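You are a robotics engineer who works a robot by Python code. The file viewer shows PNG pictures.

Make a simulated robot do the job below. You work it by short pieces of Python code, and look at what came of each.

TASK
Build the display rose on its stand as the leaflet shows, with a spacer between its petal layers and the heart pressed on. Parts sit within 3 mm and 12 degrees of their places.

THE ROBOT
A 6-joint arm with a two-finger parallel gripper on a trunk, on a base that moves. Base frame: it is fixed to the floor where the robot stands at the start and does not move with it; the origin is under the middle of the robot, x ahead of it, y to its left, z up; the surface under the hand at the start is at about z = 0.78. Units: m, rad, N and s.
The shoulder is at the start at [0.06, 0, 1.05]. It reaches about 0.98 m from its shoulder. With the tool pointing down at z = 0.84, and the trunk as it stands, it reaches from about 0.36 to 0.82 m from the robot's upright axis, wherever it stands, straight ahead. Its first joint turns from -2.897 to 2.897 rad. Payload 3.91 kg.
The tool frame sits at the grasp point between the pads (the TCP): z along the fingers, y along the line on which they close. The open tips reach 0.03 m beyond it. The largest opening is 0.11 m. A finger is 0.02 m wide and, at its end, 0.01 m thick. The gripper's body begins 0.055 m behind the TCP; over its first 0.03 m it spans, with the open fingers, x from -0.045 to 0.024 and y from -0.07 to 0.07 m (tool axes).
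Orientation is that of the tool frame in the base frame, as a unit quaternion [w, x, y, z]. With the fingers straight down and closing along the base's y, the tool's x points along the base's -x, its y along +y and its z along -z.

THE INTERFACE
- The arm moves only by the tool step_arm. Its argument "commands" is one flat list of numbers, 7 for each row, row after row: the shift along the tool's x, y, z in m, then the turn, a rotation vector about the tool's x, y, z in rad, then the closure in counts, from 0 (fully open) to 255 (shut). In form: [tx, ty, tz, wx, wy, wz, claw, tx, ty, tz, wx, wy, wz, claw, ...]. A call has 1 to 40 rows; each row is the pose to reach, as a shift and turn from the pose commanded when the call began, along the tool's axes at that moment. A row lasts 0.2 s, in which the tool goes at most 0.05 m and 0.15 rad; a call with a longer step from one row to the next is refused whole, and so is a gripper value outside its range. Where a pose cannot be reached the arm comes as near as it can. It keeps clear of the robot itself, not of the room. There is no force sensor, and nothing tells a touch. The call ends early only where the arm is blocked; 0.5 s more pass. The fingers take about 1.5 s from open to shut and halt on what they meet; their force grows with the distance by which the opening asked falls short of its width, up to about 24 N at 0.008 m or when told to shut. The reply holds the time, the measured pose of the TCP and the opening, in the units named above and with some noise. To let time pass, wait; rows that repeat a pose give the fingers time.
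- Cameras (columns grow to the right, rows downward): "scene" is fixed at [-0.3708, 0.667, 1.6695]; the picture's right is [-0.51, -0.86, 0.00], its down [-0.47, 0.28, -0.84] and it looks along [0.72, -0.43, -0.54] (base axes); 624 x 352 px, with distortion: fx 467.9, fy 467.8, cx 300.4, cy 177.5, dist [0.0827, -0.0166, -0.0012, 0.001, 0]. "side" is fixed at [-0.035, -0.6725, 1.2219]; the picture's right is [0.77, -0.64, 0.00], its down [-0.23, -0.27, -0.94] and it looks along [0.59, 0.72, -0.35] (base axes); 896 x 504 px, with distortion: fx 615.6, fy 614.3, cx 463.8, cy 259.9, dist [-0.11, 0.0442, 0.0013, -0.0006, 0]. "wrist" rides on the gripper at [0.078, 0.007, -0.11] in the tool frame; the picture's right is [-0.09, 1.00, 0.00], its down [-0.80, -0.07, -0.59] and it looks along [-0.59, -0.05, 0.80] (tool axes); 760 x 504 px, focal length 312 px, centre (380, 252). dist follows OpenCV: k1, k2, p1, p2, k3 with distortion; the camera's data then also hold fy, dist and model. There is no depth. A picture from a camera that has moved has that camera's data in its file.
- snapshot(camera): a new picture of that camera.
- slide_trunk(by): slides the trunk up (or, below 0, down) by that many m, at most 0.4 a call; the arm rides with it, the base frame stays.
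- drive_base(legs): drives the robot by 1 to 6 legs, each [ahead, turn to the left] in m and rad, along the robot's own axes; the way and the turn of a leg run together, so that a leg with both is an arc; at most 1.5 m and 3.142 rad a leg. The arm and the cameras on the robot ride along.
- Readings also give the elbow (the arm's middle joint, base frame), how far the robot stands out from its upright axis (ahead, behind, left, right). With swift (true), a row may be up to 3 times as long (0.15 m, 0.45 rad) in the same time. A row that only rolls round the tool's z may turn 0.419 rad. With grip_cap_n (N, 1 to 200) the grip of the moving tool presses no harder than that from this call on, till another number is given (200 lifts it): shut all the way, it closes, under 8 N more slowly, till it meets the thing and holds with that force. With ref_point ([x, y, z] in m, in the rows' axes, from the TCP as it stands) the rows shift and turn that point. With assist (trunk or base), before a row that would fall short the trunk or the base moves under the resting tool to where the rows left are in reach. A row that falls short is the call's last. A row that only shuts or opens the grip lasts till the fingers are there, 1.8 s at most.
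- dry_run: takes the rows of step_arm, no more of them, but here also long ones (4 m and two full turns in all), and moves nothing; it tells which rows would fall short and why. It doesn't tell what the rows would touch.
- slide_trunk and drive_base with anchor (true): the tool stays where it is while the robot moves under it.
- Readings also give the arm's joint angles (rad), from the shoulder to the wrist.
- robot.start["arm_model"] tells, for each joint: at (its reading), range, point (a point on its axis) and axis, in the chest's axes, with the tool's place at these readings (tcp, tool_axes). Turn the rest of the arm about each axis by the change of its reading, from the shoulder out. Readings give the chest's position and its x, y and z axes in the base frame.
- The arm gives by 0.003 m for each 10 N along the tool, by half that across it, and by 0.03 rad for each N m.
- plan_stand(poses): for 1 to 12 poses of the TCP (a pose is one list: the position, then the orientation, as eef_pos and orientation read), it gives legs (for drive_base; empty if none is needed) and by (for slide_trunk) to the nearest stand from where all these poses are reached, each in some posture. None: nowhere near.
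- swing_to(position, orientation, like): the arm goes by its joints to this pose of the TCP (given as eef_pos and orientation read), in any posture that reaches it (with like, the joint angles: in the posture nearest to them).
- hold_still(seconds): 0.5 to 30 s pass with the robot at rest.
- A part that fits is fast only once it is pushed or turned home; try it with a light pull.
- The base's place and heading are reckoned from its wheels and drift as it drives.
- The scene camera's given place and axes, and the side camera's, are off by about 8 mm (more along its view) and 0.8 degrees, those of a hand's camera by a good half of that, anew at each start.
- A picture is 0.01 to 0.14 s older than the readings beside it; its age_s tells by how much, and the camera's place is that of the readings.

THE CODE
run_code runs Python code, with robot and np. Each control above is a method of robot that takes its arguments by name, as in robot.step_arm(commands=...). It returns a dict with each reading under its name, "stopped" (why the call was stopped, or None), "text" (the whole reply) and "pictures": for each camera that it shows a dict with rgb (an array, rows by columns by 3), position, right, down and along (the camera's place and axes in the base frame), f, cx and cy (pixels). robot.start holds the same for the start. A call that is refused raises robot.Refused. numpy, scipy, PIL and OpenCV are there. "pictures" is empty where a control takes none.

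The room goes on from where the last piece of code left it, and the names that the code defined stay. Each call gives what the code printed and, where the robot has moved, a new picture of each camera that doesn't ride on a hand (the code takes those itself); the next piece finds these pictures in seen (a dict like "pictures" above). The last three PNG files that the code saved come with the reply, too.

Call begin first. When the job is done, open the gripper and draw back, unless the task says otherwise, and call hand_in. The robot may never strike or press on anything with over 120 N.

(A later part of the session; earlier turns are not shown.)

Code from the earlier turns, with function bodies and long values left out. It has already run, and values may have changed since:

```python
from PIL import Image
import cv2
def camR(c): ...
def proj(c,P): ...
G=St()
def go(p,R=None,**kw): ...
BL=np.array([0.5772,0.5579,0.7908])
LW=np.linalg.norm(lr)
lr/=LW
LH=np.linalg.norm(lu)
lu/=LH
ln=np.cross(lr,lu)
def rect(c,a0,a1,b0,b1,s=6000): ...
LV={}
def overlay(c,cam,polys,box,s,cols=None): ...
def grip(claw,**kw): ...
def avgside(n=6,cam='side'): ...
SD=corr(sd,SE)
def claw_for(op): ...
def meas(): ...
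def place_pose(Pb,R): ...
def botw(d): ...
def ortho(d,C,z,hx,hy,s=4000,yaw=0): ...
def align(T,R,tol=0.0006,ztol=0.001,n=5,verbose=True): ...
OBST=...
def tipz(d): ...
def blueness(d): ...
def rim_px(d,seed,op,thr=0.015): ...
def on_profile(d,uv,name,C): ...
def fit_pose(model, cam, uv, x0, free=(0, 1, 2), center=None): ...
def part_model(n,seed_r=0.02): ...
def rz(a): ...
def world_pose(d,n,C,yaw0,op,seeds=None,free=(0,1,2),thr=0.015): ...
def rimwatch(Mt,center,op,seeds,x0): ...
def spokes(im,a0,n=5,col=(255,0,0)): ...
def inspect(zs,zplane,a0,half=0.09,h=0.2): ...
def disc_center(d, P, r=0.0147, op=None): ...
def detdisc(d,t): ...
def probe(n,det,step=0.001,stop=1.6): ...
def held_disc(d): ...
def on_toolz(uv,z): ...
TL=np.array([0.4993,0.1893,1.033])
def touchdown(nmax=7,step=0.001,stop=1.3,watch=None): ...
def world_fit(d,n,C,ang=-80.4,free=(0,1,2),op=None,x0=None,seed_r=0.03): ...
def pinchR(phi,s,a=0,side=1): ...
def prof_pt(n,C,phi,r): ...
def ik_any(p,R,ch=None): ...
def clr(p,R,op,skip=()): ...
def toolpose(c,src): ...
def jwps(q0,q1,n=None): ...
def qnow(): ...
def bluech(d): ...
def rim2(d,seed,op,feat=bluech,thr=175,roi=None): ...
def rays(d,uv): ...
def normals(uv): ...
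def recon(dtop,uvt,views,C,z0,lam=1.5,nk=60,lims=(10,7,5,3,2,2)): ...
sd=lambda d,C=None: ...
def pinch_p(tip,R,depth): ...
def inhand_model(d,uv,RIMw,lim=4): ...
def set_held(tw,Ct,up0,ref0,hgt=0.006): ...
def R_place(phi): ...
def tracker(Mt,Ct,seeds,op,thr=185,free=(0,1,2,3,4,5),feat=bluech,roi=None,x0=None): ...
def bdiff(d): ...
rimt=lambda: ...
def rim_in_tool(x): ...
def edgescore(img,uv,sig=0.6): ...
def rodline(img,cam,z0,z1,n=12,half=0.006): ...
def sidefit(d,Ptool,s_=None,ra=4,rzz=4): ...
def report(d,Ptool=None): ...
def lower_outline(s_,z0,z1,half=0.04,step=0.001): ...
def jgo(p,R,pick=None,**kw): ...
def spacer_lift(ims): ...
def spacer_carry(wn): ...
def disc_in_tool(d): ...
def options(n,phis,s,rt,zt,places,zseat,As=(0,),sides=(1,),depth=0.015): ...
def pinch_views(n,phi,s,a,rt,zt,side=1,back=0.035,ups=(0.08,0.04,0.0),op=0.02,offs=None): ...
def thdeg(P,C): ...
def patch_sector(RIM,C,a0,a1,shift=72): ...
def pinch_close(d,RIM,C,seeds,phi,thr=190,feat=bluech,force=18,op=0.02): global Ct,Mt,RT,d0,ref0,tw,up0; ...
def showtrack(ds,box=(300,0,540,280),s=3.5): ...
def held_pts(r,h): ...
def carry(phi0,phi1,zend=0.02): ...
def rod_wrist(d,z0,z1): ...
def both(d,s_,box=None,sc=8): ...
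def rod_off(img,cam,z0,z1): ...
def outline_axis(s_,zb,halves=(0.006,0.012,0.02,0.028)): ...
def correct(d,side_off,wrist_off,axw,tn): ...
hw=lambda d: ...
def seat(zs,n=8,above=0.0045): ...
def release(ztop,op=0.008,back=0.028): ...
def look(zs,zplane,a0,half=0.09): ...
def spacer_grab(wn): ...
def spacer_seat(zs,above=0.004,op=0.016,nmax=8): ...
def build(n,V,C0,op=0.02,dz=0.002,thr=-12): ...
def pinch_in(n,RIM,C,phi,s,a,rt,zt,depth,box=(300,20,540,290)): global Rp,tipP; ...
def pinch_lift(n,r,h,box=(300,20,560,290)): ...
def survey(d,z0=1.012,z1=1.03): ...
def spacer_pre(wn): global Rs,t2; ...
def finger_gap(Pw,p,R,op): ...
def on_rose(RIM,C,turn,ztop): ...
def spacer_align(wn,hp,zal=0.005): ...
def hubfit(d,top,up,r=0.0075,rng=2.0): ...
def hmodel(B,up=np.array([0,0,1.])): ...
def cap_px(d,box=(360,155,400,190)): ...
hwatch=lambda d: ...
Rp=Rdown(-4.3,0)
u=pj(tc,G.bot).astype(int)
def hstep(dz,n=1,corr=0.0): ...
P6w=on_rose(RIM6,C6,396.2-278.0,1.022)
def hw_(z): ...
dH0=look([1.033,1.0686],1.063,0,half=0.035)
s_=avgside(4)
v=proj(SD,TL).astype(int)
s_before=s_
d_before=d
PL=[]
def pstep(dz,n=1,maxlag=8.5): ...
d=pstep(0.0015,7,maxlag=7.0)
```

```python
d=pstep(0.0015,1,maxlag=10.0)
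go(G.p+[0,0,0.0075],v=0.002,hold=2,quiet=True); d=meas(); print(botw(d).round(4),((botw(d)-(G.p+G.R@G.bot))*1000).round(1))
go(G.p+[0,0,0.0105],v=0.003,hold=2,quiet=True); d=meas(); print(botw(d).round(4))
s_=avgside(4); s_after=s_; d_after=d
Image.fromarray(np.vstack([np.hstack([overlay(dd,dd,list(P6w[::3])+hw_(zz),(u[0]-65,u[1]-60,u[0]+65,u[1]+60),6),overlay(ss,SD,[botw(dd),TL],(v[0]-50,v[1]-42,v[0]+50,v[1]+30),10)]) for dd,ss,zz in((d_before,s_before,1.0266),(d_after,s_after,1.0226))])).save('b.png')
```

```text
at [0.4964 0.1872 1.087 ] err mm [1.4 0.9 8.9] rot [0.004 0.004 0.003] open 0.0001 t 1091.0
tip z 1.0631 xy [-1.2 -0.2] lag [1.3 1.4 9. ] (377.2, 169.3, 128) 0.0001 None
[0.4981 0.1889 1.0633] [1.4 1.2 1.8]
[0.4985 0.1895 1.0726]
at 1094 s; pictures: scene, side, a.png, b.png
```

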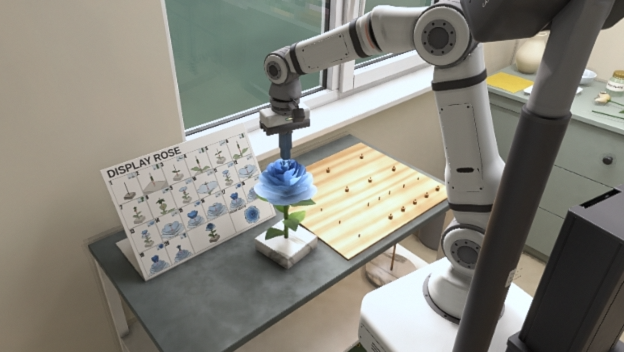

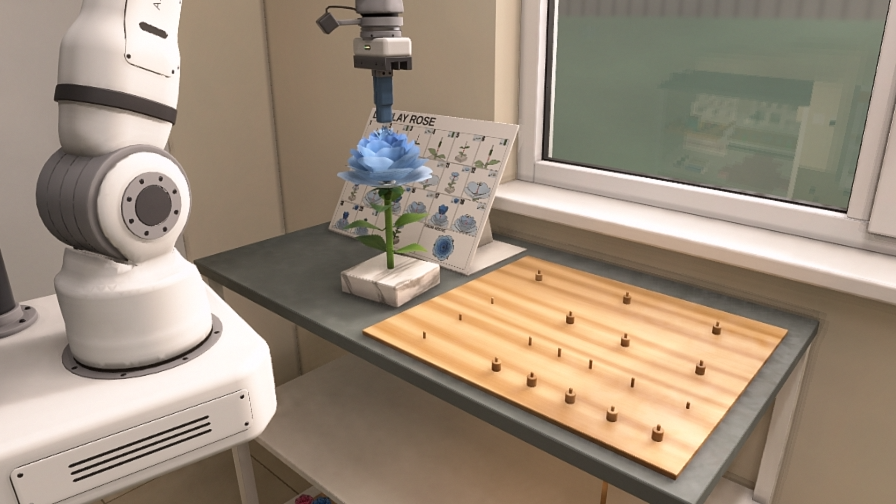

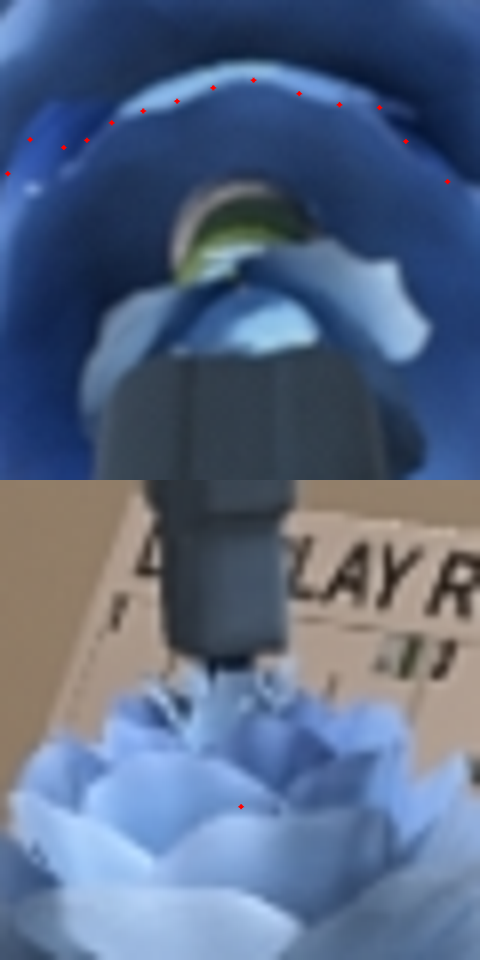

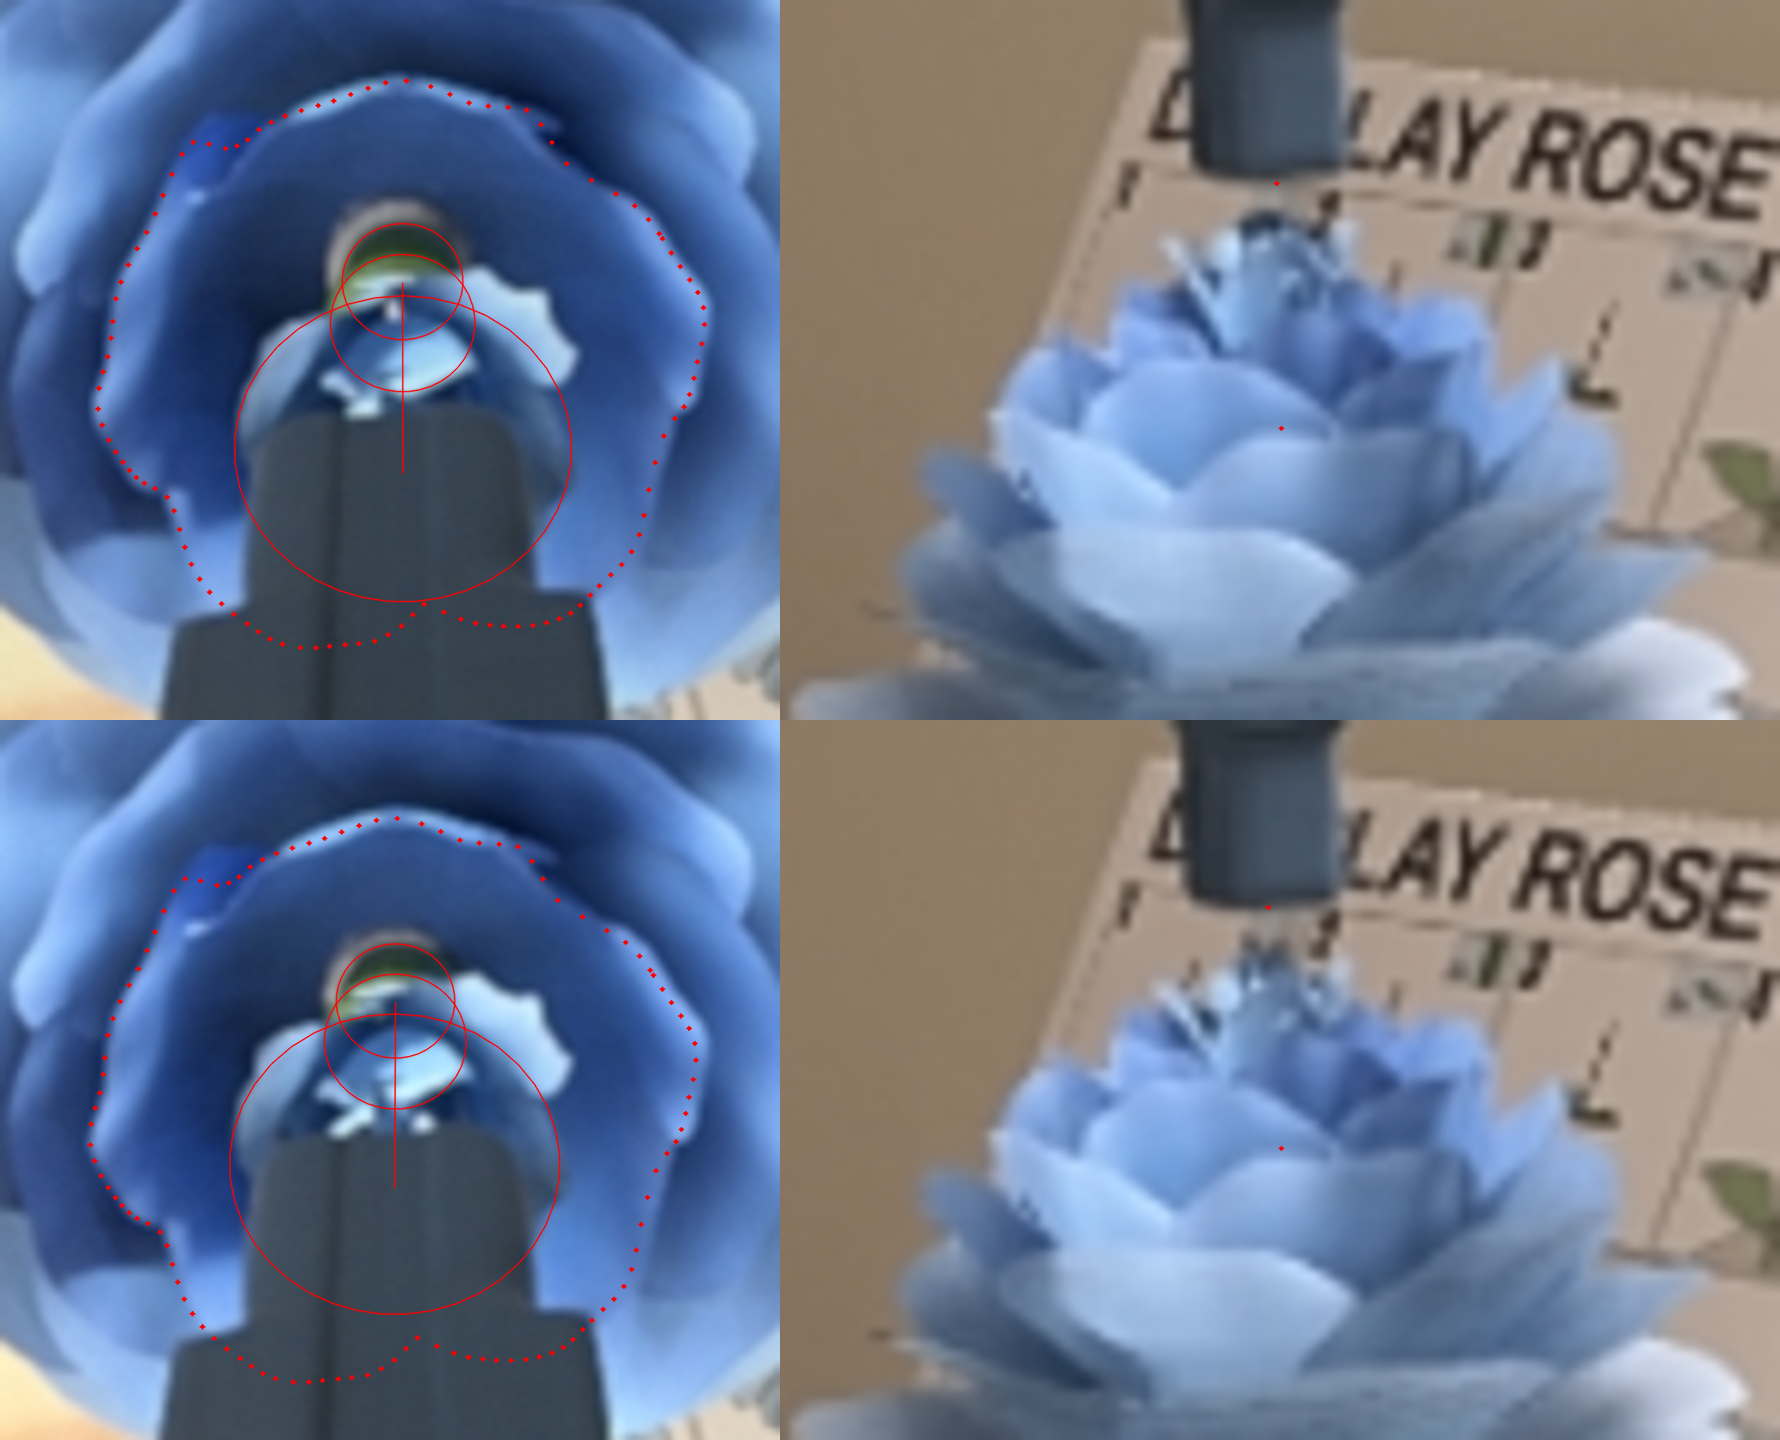

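```python
print(grip(claw_for(0.033),grip_cap_n=4))
d=align(np.r_[TL[:2]+[0.0002,-0.0005],1.069],Rp,n=3,tol=0.0006,verbose=False)
for z in (1.060,1.059,1.058,1.057): print(z,finger_gap(P6w,d['tp']-[0,0,botw(d)[2]-z],d['tR'],G.last['opening']))
go(G.p-[0,0,botw(d)[2]-1.0588],v=0.003,hold=2,quiet=True); d=meas(); print(botw(d).round(4),'lag',((botw(d)-(G.p+G.R@G.bot))*1000).round(1),hwatch(d))
s_=avgside(3)
Image.fromarray(np.hstack([overlay(d,d,list(P6w[::3])+hw_(1.0226),(u[0]-65,u[1]-60,u[0]+65,u[1]+80),6),overlay(s_,SD,[botw(d),TL],(v[0]-40,v[1]-55,v[0]+40,v[1]+29),10)])).save('a.png')
```

```text
0.0331
1.06 [3.6 4.6]
1.059 [2.6 3.6]
1.058 [1.6 2.7]
1.057 [0.6 1.7]
[0.499  0.1892 1.0585] lag [1.2 2.2 0.3] ('far', (378.2, 170.3, 114))
at 1099 s; pictures: scene, side, a.png
```

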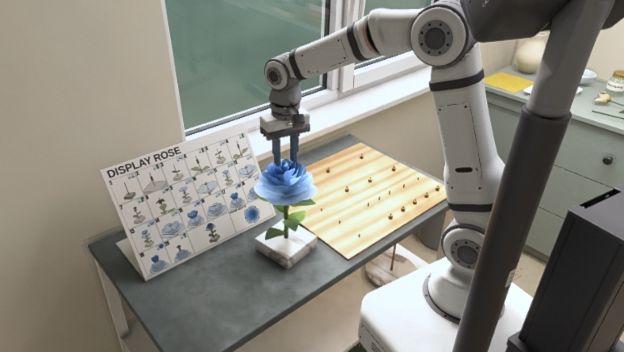

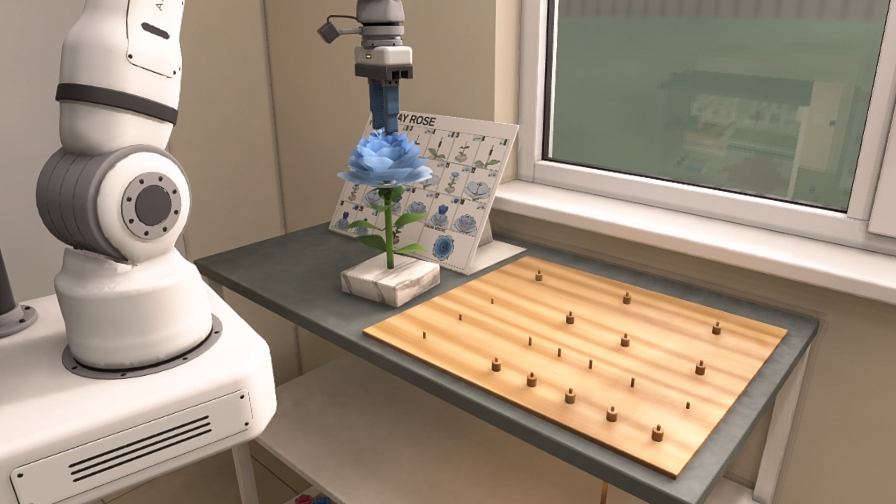

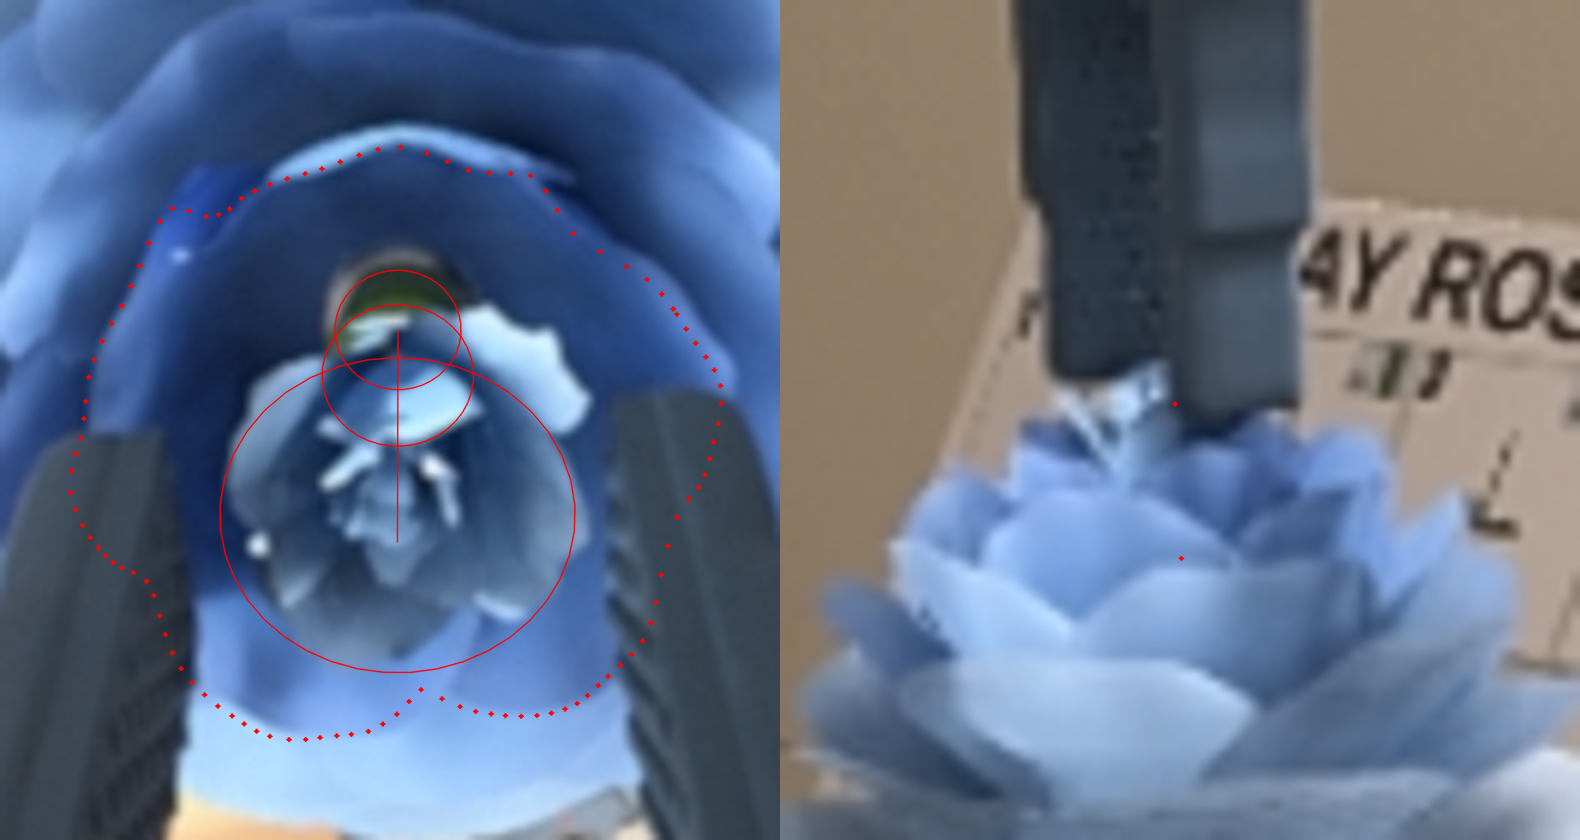

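```python
def lagm(n=4):
    dd=[meas() for k in range(n)]; b=np.mean([botw(x) for x in dd],0); return dd[-1],b,(b-(G.p+G.R@G.bot))*1000
print(grip(255,grip_cap_n=4)); r=robot.hold_still(seconds=1.0); print(r['opening'])
ims=[]
d,b,l=lagm(); print(b.round(4),l.round(1),cap_px(d)); ims.append(overlay(d,d,list(P6w[::6]),(u[0]-55,u[1]-50,u[0]+55,u[1]+70),5))
if r['opening']>0.02:
    for k in range(2):
        go(G.p+[0,0,0.001],v=0.002,hold=2,quiet=True); d,b,l=lagm(); print(b.round(4),l.round(1),cap_px(d),G.last['opening']); ims.append(overlay(d,d,list(P6w[::6]),(u[0]-55,u[1]-50,u[0]+55,u[1]+70),5))
Image.fromarray(np.hstack(ims)).save('a.png')
```

```text
0.0275
0.0275
[0.4995 0.1892 1.0586] [1.7 2.2 0.4] (379.0, 169.6, 117)
[0.4992 0.1886 1.0616] [1.4 1.6 2.4] (379.3, 167.9, 130) 0.0231
[0.4995 0.1892 1.0632] [1.6 2.2 3. ] (378.5, 167.3, 130) 0.0206
at 1104 s; pictures: scene, side, a.png
```

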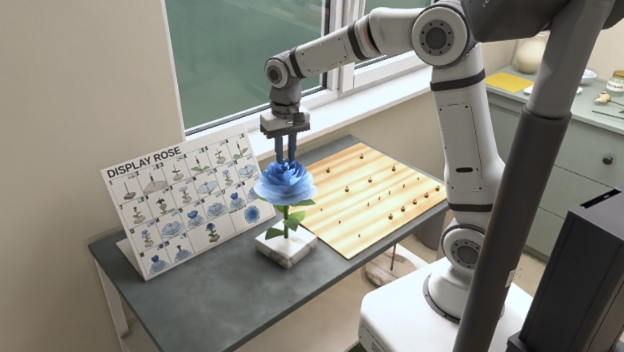

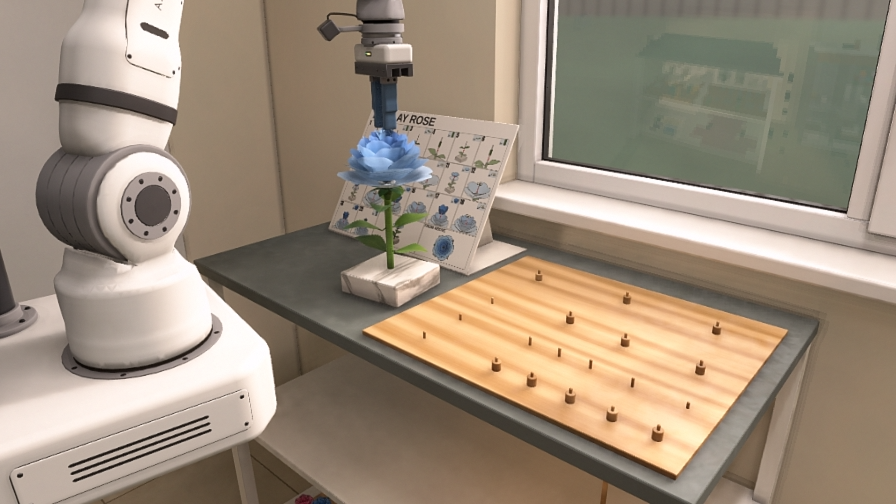

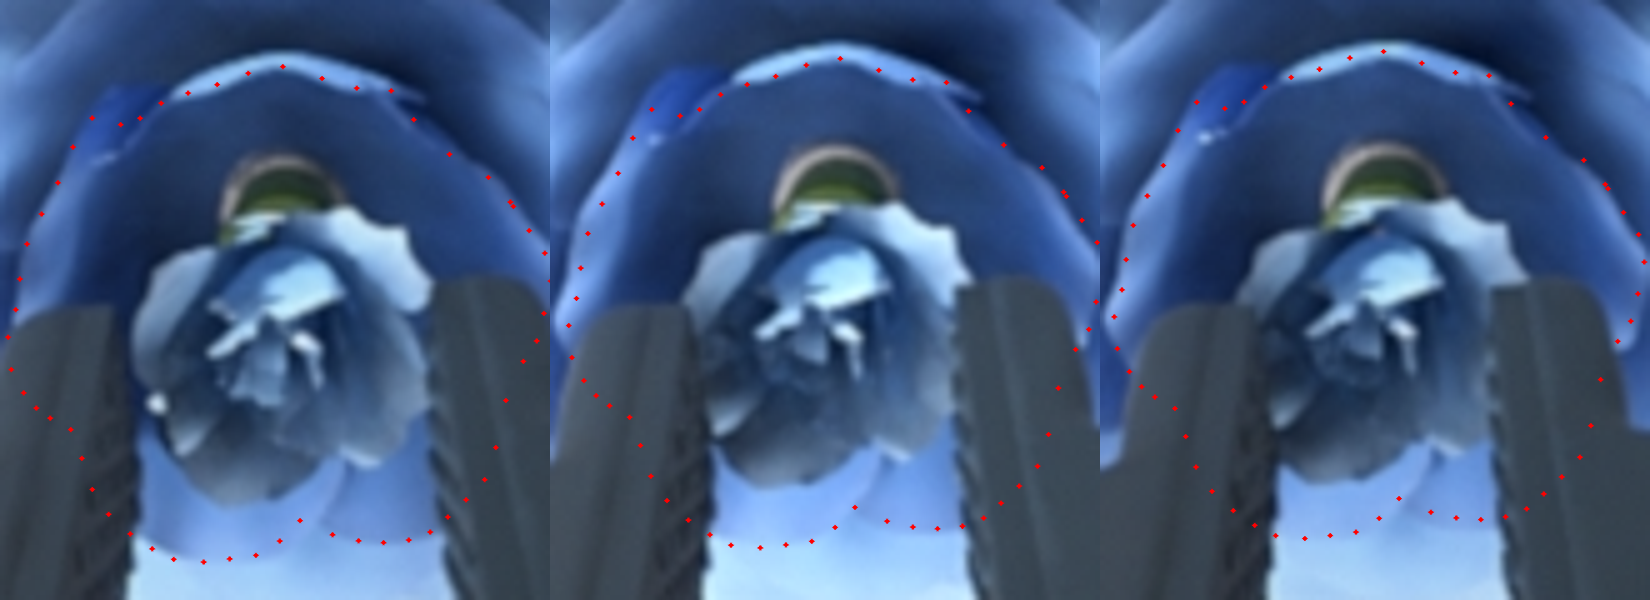

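```python
go(G.p+[0,0,0.004],v=0.002,hold=1,quiet=True,claw=claw_for(0.0315)); print(grip(claw_for(0.0315)))
d,b,l=lagm(); print(b.round(4),l.round(1),G.last['opening'])
go(G.p+np.r_[(TL[:2]+[0.0002,-0.0002]-b[:2])*0.7,1.0595-b[2]],v=0.002,hold=2,quiet=True); d,b,l=lagm(); print(b.round(4),l.round(1))
go(G.p+[0,0,1.0564-b[2]],v=0.002,hold=2,quiet=True); d,b,l=lagm(); print(b.round(4),l.round(1),cap_px(d))
ims=[overlay(d,d,list(P6w[::6]),(u[0]-48,u[1]-50,u[0]+48,u[1]+70),5)]
print(grip(255,grip_cap_n=4)); r=robot.hold_still(seconds=1.0); print(r['opening'])
d,b,l=lagm(); print(b.round(4),l.round(1),cap_px(d)); ims.append(overlay(d,d,list(P6w[::6]),(u[0]-48,u[1]-50,u[0]+48,u[1]+70),5))
for k in range(2):
    go(G.p+[0,0,0.001],v=0.002,hold=2,quiet=True); d,b,l=lagm(); print(b.round(4),l.round(1),cap_px(d),G.last['opening']); ims.append(overlay(d,d,list(P6w[::6]),(u[0]-48,u[1]-50,u[0]+48,u[1]+70),5))
Image.fromarray(np.hstack(ims)).save('a.png')
```

```text
0.031
[0.4998 0.1882 1.0654] [1.9 1.2 1.1] 0.031
[0.4998 0.1899 1.0595] [2.2 2.3 1.1]
[0.4996 0.1896 1.0565] [1.9 1.9 1.3] (379.0, 171.3, 132)
0.0273
0.0273
[0.4995 0.1892 1.0565] [1.9 1.6 1.2] (376.9, 172.5, 138)
[0.4996 0.1893 1.0565] [1.9 1.6 0.2] (376.9, 172.4, 137) 0.0273
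[0.4998 0.1896 1.0567] [ 2.1  2.  -0.5] (377.2, 172.1, 146) 0.0273
at 1113 s; pictures: scene, side, a.png
```

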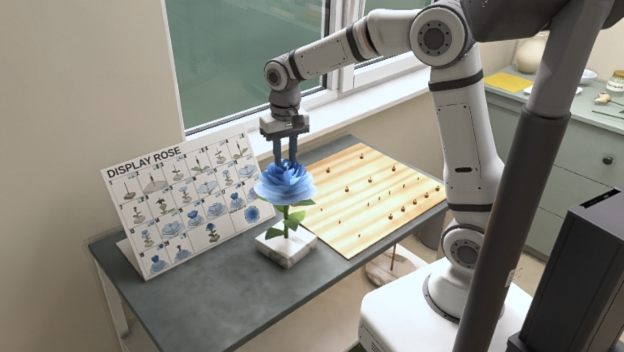

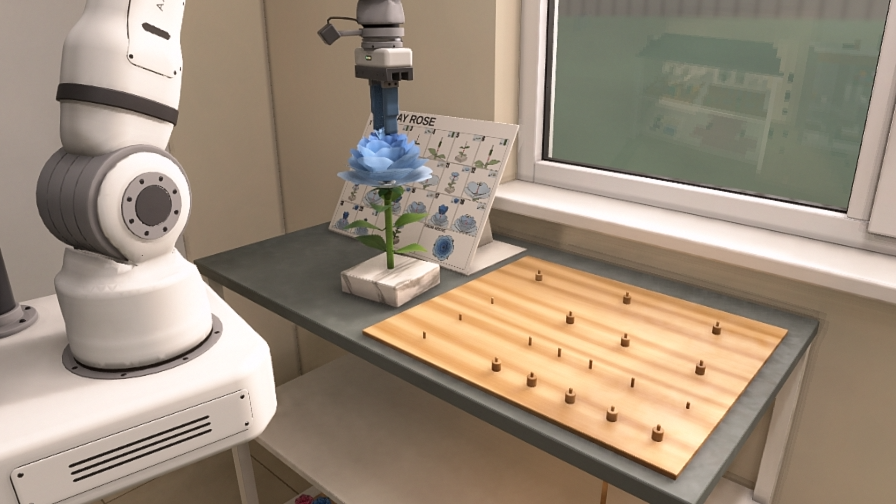

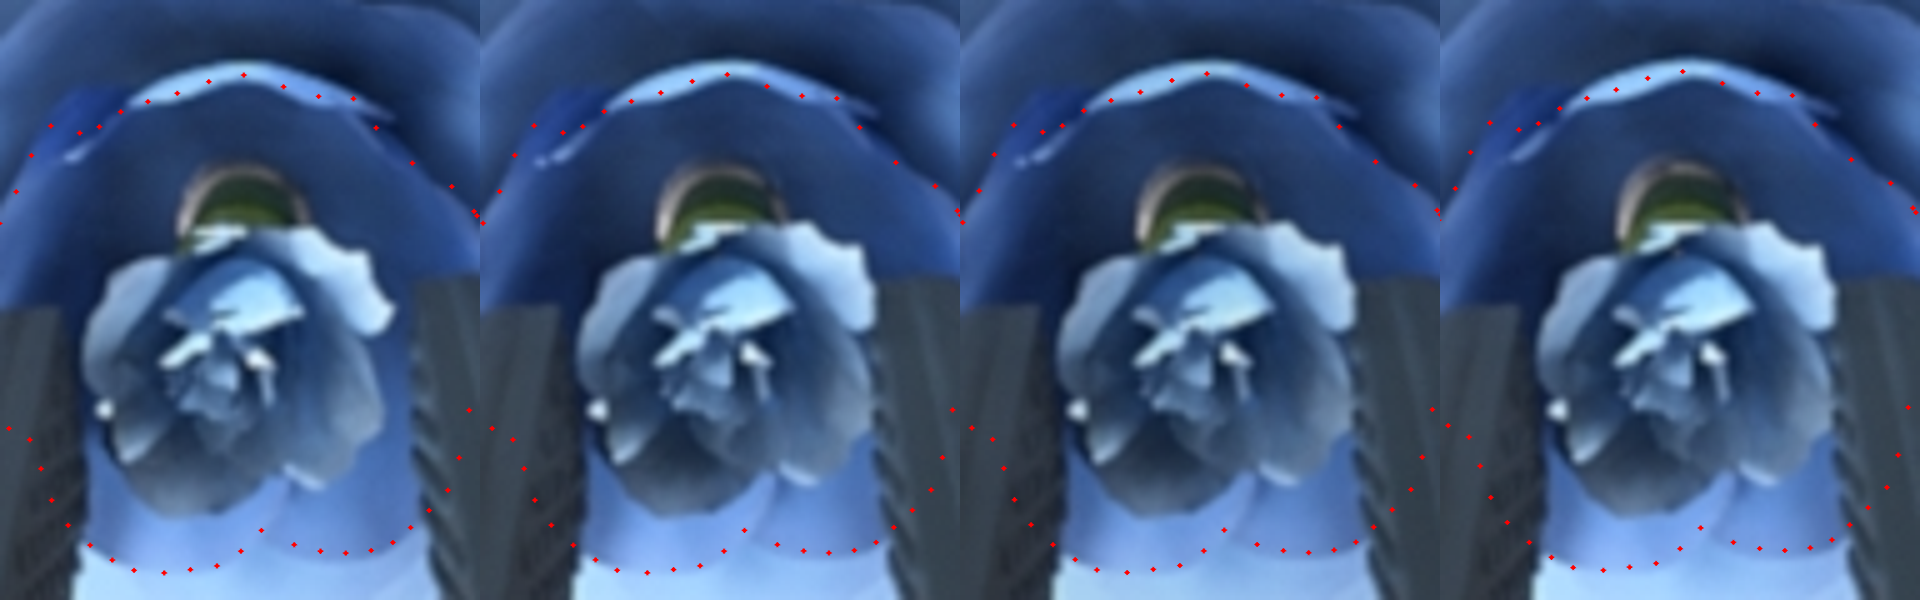

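```python
go(G.p-[0,0,0.002],v=0.002,hold=2,quiet=True)
print(grip(claw_for(0.0312))); robot.hold_still(seconds=0.5)
go(G.p+[0,0,0.012],v=0.003,hold=1,quiet=True); go(G.p+[0,0,0.04],v=0.012,hold=1,quiet=True)
OBST['rose']=(OBST['rose'][0],0.084,0.96,1.067); G.skip=set()
dH1=look([1.033,1.0646],1.059,0,half=0.035)
A=ortho(dH0,TL,1.063,0.035,0.035,400/0.035,18.2); B=ortho(dH1,TL,1.059,0.035,0.035,400/0.035,18.2)
def relrot(A,B,r0,r1,rng=20):
    a=cv2.cvtColor(A,cv2.COLOR_RGB2GRAY).astype('f4'); b=cv2.cvtColor(B,cv2.COLOR_RGB2GRAY).astype('f4'); c=a.shape[0]//2
    yy,xx=np.mgrid[:a.shape[0],:a.shape[1]]; rr=np.hypot(xx-c,yy-c); m=((rr>=r0)&(rr<r1)).astype('f4'); out=[]
    k=int(r1)
    for t in np.arange(-rng,rng+0.1,0.5):
        ar=cv2.warpAffine(a,cv2.getRotationMatrix2D((c,c),t,1),a.shape[::-1])
        res=cv2.matchTemplate(b[c-k-30:c+k+30,c-k-30:c+k+30],ar[c-k:c+k,c-k:c+k],cv2.TM_CCOEFF_NORMED,mask=m[c-k:c+k,c-k:c+k])
        _,mx,_,loc=cv2.minMaxLoc(res); out.append((round(mx,3),t,loc[0]-30,loc[1]-30))
    return max(out)
print('heart',relrot(A,B,0,215))
A6=ortho(dH0,TL,1.052,0.035,0.035,400/0.035,18.2); B6=ortho(dH1,TL,1.052,0.035,0.035,400/0.035,18.2); print('P6',relrot(A6,B6,240,365))
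Image.fromarray(np.hstack([spokes(A.copy(),0),spokes(B.copy(),0)])).save('b.png')
```

```text
0.0323
heart (0.978, np.float64(-4.0), -7, 13)
P6 (0.981, np.float64(-2.0), -3, 3)
at 1121 s; pictures: scene, side, a.png, b.png
```

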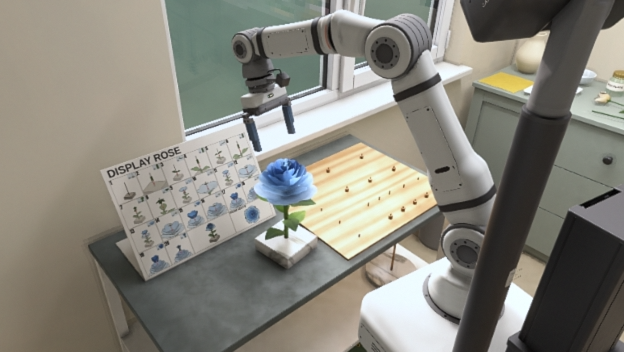

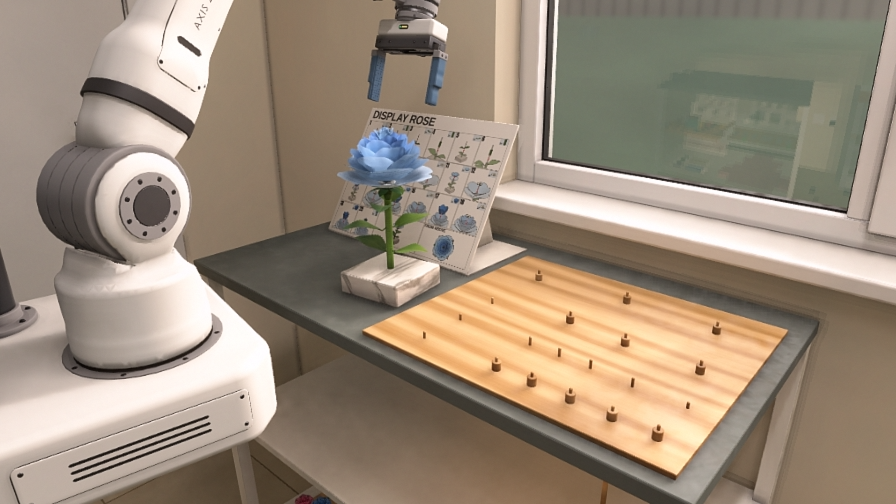

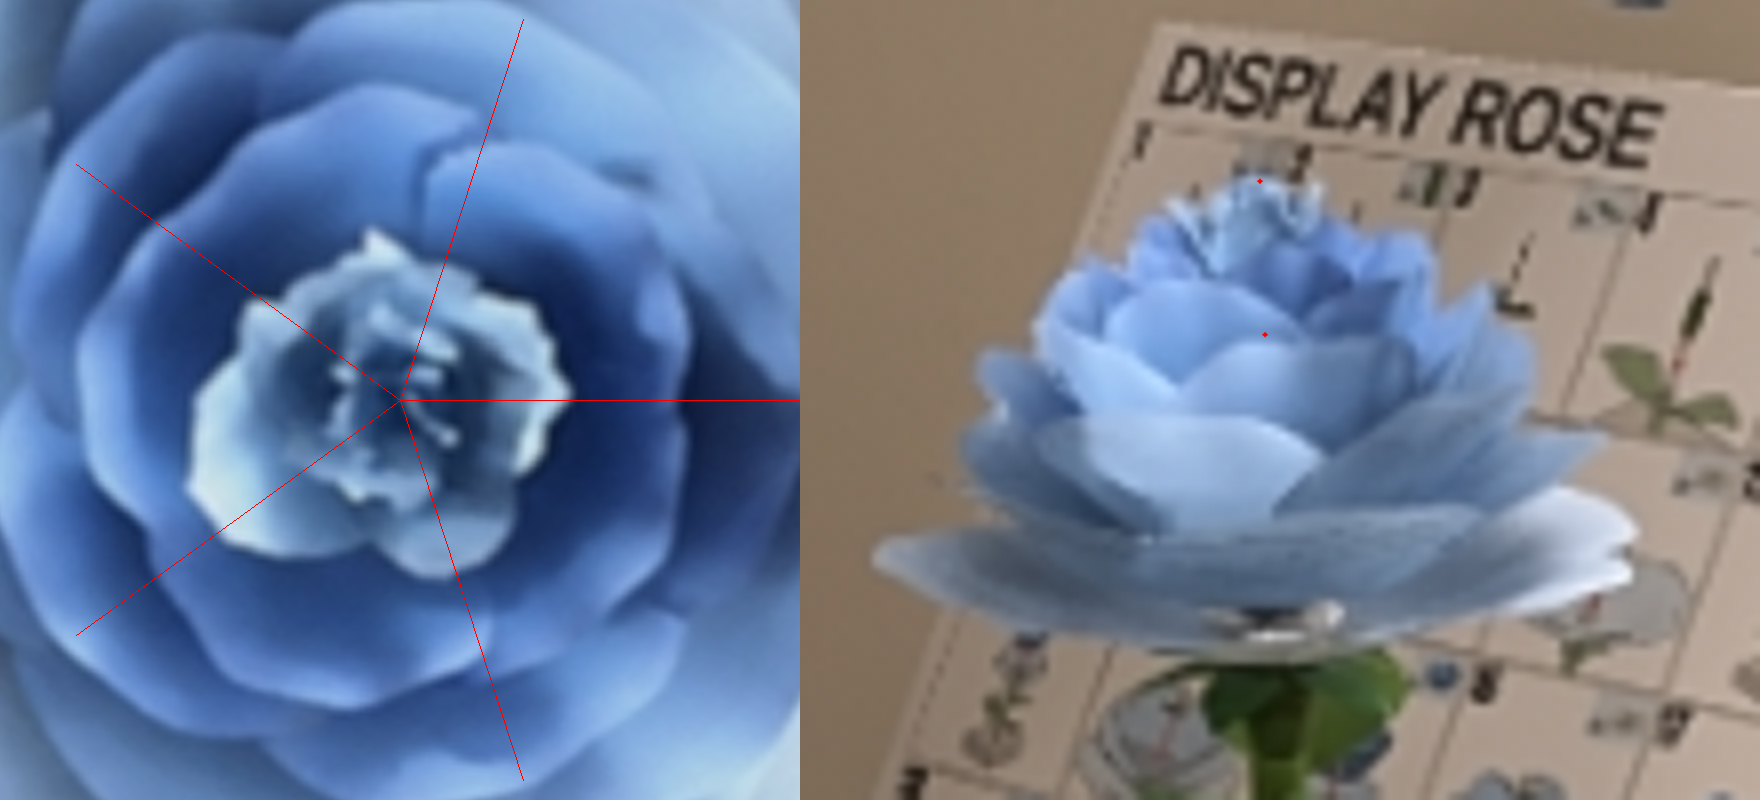

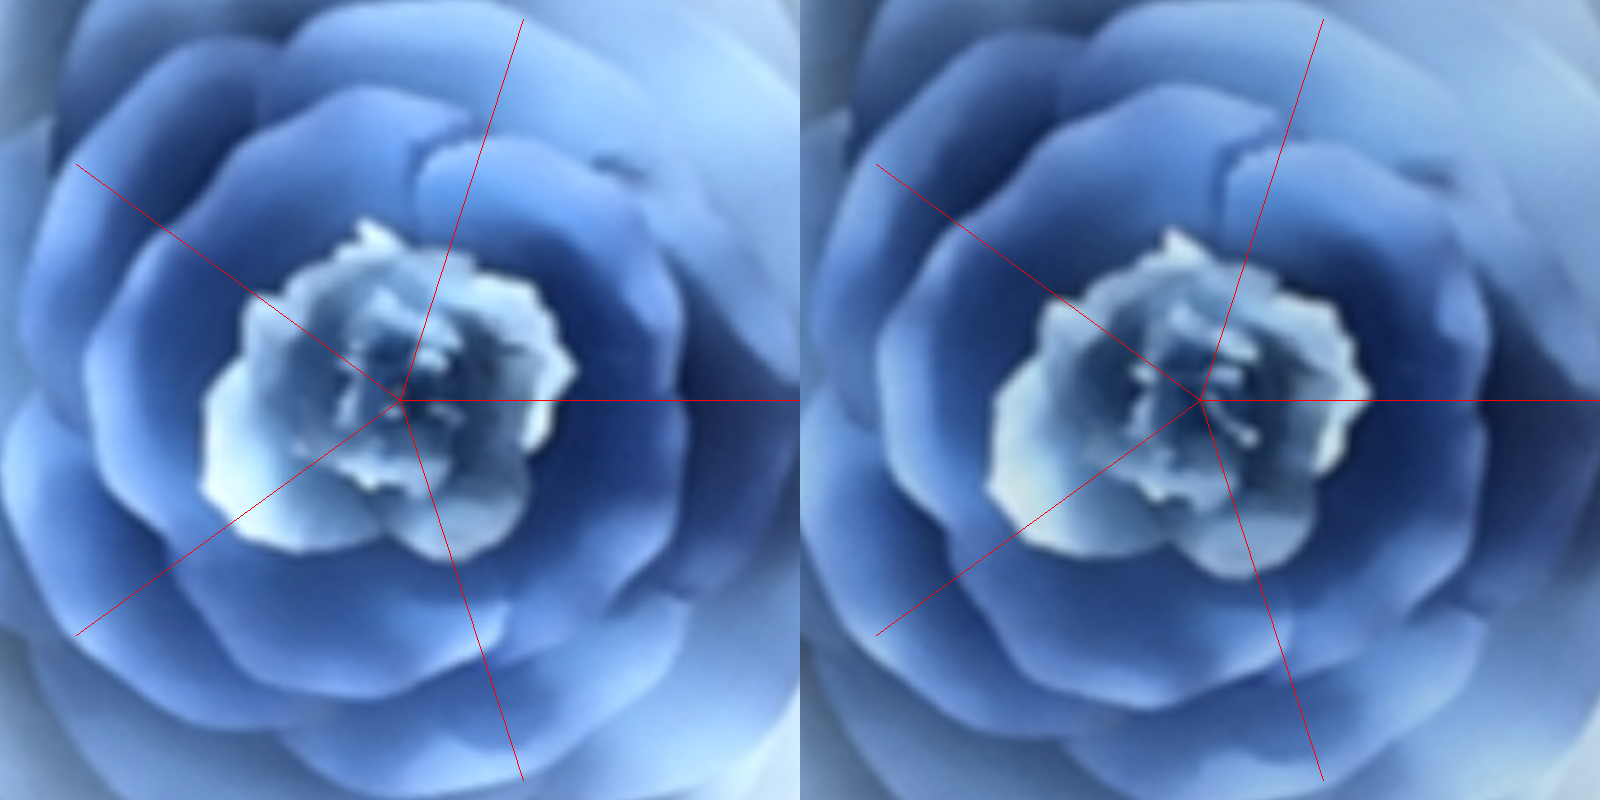

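```python
def has(v): return isinstance(v,dict) and 'rgb' in v
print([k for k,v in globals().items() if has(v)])
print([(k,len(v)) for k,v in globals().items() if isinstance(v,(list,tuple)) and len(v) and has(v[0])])
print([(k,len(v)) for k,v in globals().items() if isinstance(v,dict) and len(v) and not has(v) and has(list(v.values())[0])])
print(BL,lr,lu,ln,LW,LH)
```

```text
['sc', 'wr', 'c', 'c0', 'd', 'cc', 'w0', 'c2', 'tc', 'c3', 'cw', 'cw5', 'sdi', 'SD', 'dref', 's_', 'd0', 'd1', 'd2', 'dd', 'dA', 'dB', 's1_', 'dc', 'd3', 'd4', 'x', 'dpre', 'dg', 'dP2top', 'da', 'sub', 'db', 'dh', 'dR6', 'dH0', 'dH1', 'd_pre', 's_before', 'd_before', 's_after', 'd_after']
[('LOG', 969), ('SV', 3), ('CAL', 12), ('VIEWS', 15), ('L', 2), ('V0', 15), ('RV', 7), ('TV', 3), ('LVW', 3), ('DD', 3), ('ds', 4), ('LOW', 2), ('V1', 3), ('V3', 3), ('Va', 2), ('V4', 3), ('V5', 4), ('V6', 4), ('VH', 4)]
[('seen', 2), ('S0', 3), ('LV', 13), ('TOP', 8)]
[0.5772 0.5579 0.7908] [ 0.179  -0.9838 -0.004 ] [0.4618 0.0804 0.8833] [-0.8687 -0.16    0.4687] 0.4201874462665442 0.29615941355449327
at 1121 s; pictures: none, as the robot has not moved
```

```python
print(list(LV.keys()))
def best(a,b):
    out=[]
    cands=[('LV',k,v) for k,v in LV.items()]+[(nm,i,v) for nm in('L','LVW','RV','TV','DD') for i,v in enumerate(globals()[nm])]
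    for nm,k,c in cands:
        try:
            P=BL+a*lr+b*lu; X=(P-c['position'])@camR(c); uu=X[0]/X[2]*c['f']+c['cx']; vv=X[1]/X[2]*c['f']+c['cy']
            if X[2]>0 and 30<uu<730 and 30<vv<290: out.append((round(float(X[2]),3),nm,k,int(uu),int(vv)))
        except Exception as e: pass
    return sorted(out,key=lambda t:t[0])[:5]
for a,b in[(0.175,0.035),(0.245,0.035),(0.32,0.035),(0.385,0.035)]: print(a,b,best(a,b))
```

```text
[(0.11, 0.215), (0.31, 0.215), (0.31, 0.15), (0.11, 0.15), (0.11, 0.095), (0.08, 0.04), (0.19, 0.04), (0.2, 0.095), (0.31, 0.095), (0.33, 0.05), (0.335, 0.03), (0.345, 0.04), (0.325, 0.035)]
0.175 0.035 [(0.169, 'LV', (0.08, 0.04), 213, 111), (0.172, 'LV', (0.19, 0.04), 411, 91), (0.179, 'LV', (0.335, 0.03), 666, 84), (0.184, 'LV', (0.325, 0.035), 638, 81), (0.185, 'LV', (0.345, 0.04), 669, 68)]
0.245 0.035 [(0.173, 'LV', (0.08, 0.04), 91, 123), (0.176, 'LV', (0.19, 0.04), 287, 103), (0.183, 'LV', (0.335, 0.03), 540, 96), (0.188, 'LV', (0.325, 0.035), 516, 92), (0.189, 'LV', (0.345, 0.04), 548, 80)]
0.32 0.035 [(0.18, 'LV', (0.19, 0.04), 159, 116), (0.187, 'LV', (0.335, 0.03), 412, 108), (0.192, 'LV', (0.325, 0.035), 392, 104), (0.193, 'LV', (0.345, 0.04), 423, 91), (0.198, 'LV', (0.33, 0.05), 400, 82)]
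0.385 0.035 [(0.184, 'LV', (0.19, 0.04), 54, 126), (0.191, 'LV', (0.335, 0.03), 305, 118), (0.195, 'LV', (0.325, 0.035), 288, 114), (0.196, 'LV', (0.345, 0.04), 319, 101), (0.202, 'LV', (0.33, 0.05), 299, 92)]
at 1121 s; pictures: none, as the robot has not moved
```

```python
row=np.hstack([rect(LV[(0.08,0.04)],0.005,0.145,0.002,0.07,4700),rect(LV[(0.19,0.04)],0.145,0.28,0.002,0.07,4700),rect(LV[(0.335,0.03)],0.28,0.42,0.002,0.07,4700)])
Image.fromarray(row).save('a.png')
pan=np.mean([rect(LV[k],0.29,0.38,0.0,0.07,12000).astype('f4') for k in[(0.335,0.03)]],0).astype(np.uint8)
top=ortho(dH1,TL,1.03,0.095,0.095,pan.shape[0]/0.19,18.2)
Image.fromarray(np.hstack([pan[:top.shape[0]],top[:pan.shape[0]]])).save('b.png')
```

```text
at 1121 s; pictures: a.png, b.png
```

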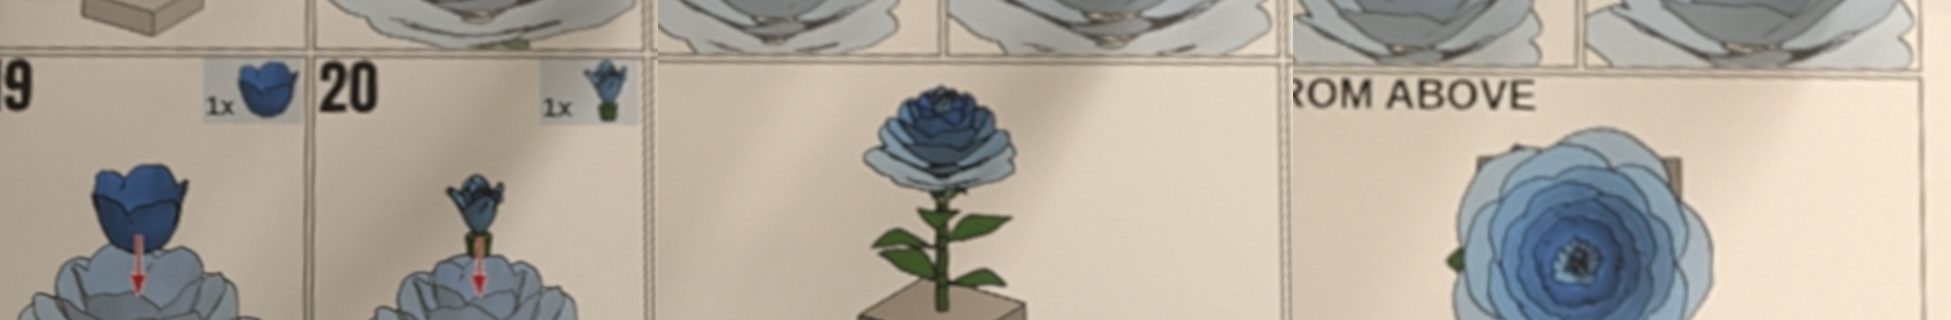

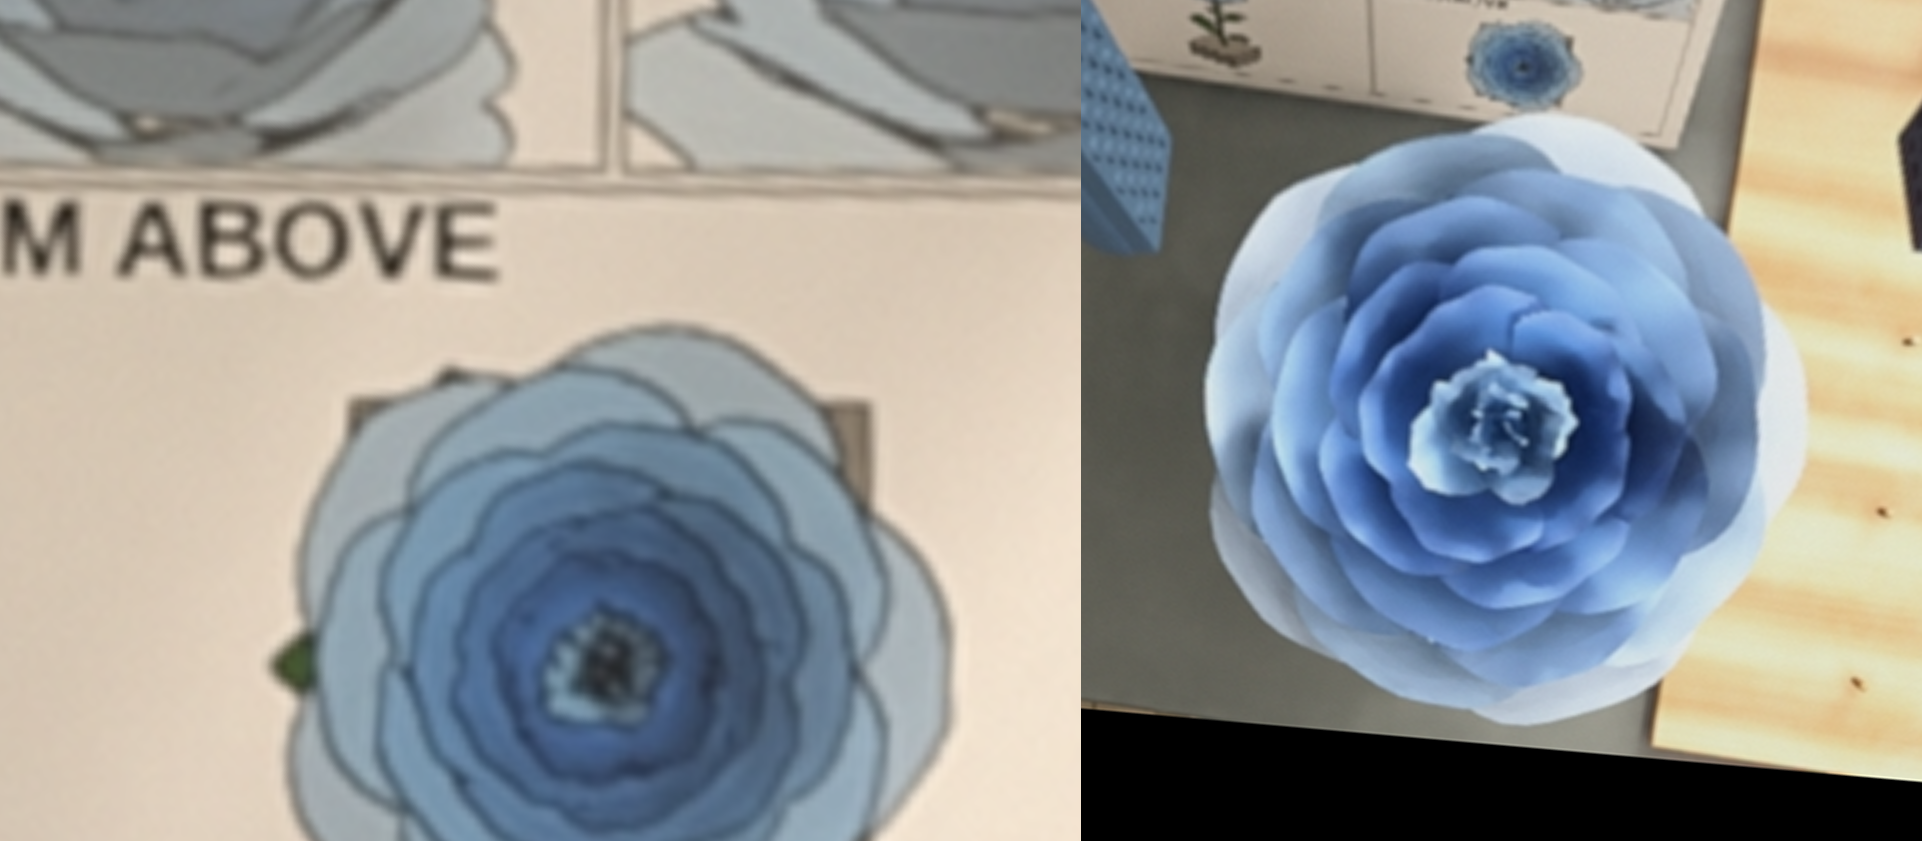

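```python
keys=[(0.335,0.03),(0.345,0.04),(0.325,0.035),(0.33,0.05)]
ca,cb=0.29+603/12000,0.07-665/12000; hw2=0.0085; S=800/(2*hw2)
ps=[rect(LV[k],ca-hw2*1.3,ca+hw2*1.3,cb-hw2*1.3,cb+hw2*1.3,S).astype('f4') for k in keys]
ref=cv2.cvtColor(ps[0],cv2.COLOR_RGB2GRAY); n=ref.shape[0]; o=(n-800)//2; al=[]
for p in ps:
    res=cv2.matchTemplate(cv2.cvtColor(p,cv2.COLOR_RGB2GRAY),ref[o:o+800,o:o+800],cv2.TM_CCOEFF_NORMED); _,mx,_,loc=cv2.minMaxLoc(res); print(mx,loc); al.append(p[loc[1]:loc[1]+800,loc[0]:loc[0]+800])
LHt=np.mean(al,0); LHt=np.clip((LHt+1.2*(LHt-cv2.GaussianBlur(LHt,(0,0),22))-20)*1.5,0,255).astype(np.uint8)
# scale: leaflet heart is about 122/12000 m wide for a real 0.0335
sc_=0.0335/(122/12000); hm=hw2*sc_
M=ortho(dH1,TL,1.059,hm,hm,400/hm,18.2)[:800,:800]
Image.fromarray(np.hstack([spokes(LHt,0),spokes(M,0)])).save('a.png')
```

```text
1.0 (120, 120)
0.9263851642608643 (0, 233)
0.9824270606040955 (76, 208)
0.8381360173225403 (77, 240)
at 1121 s; pictures: a.png
```

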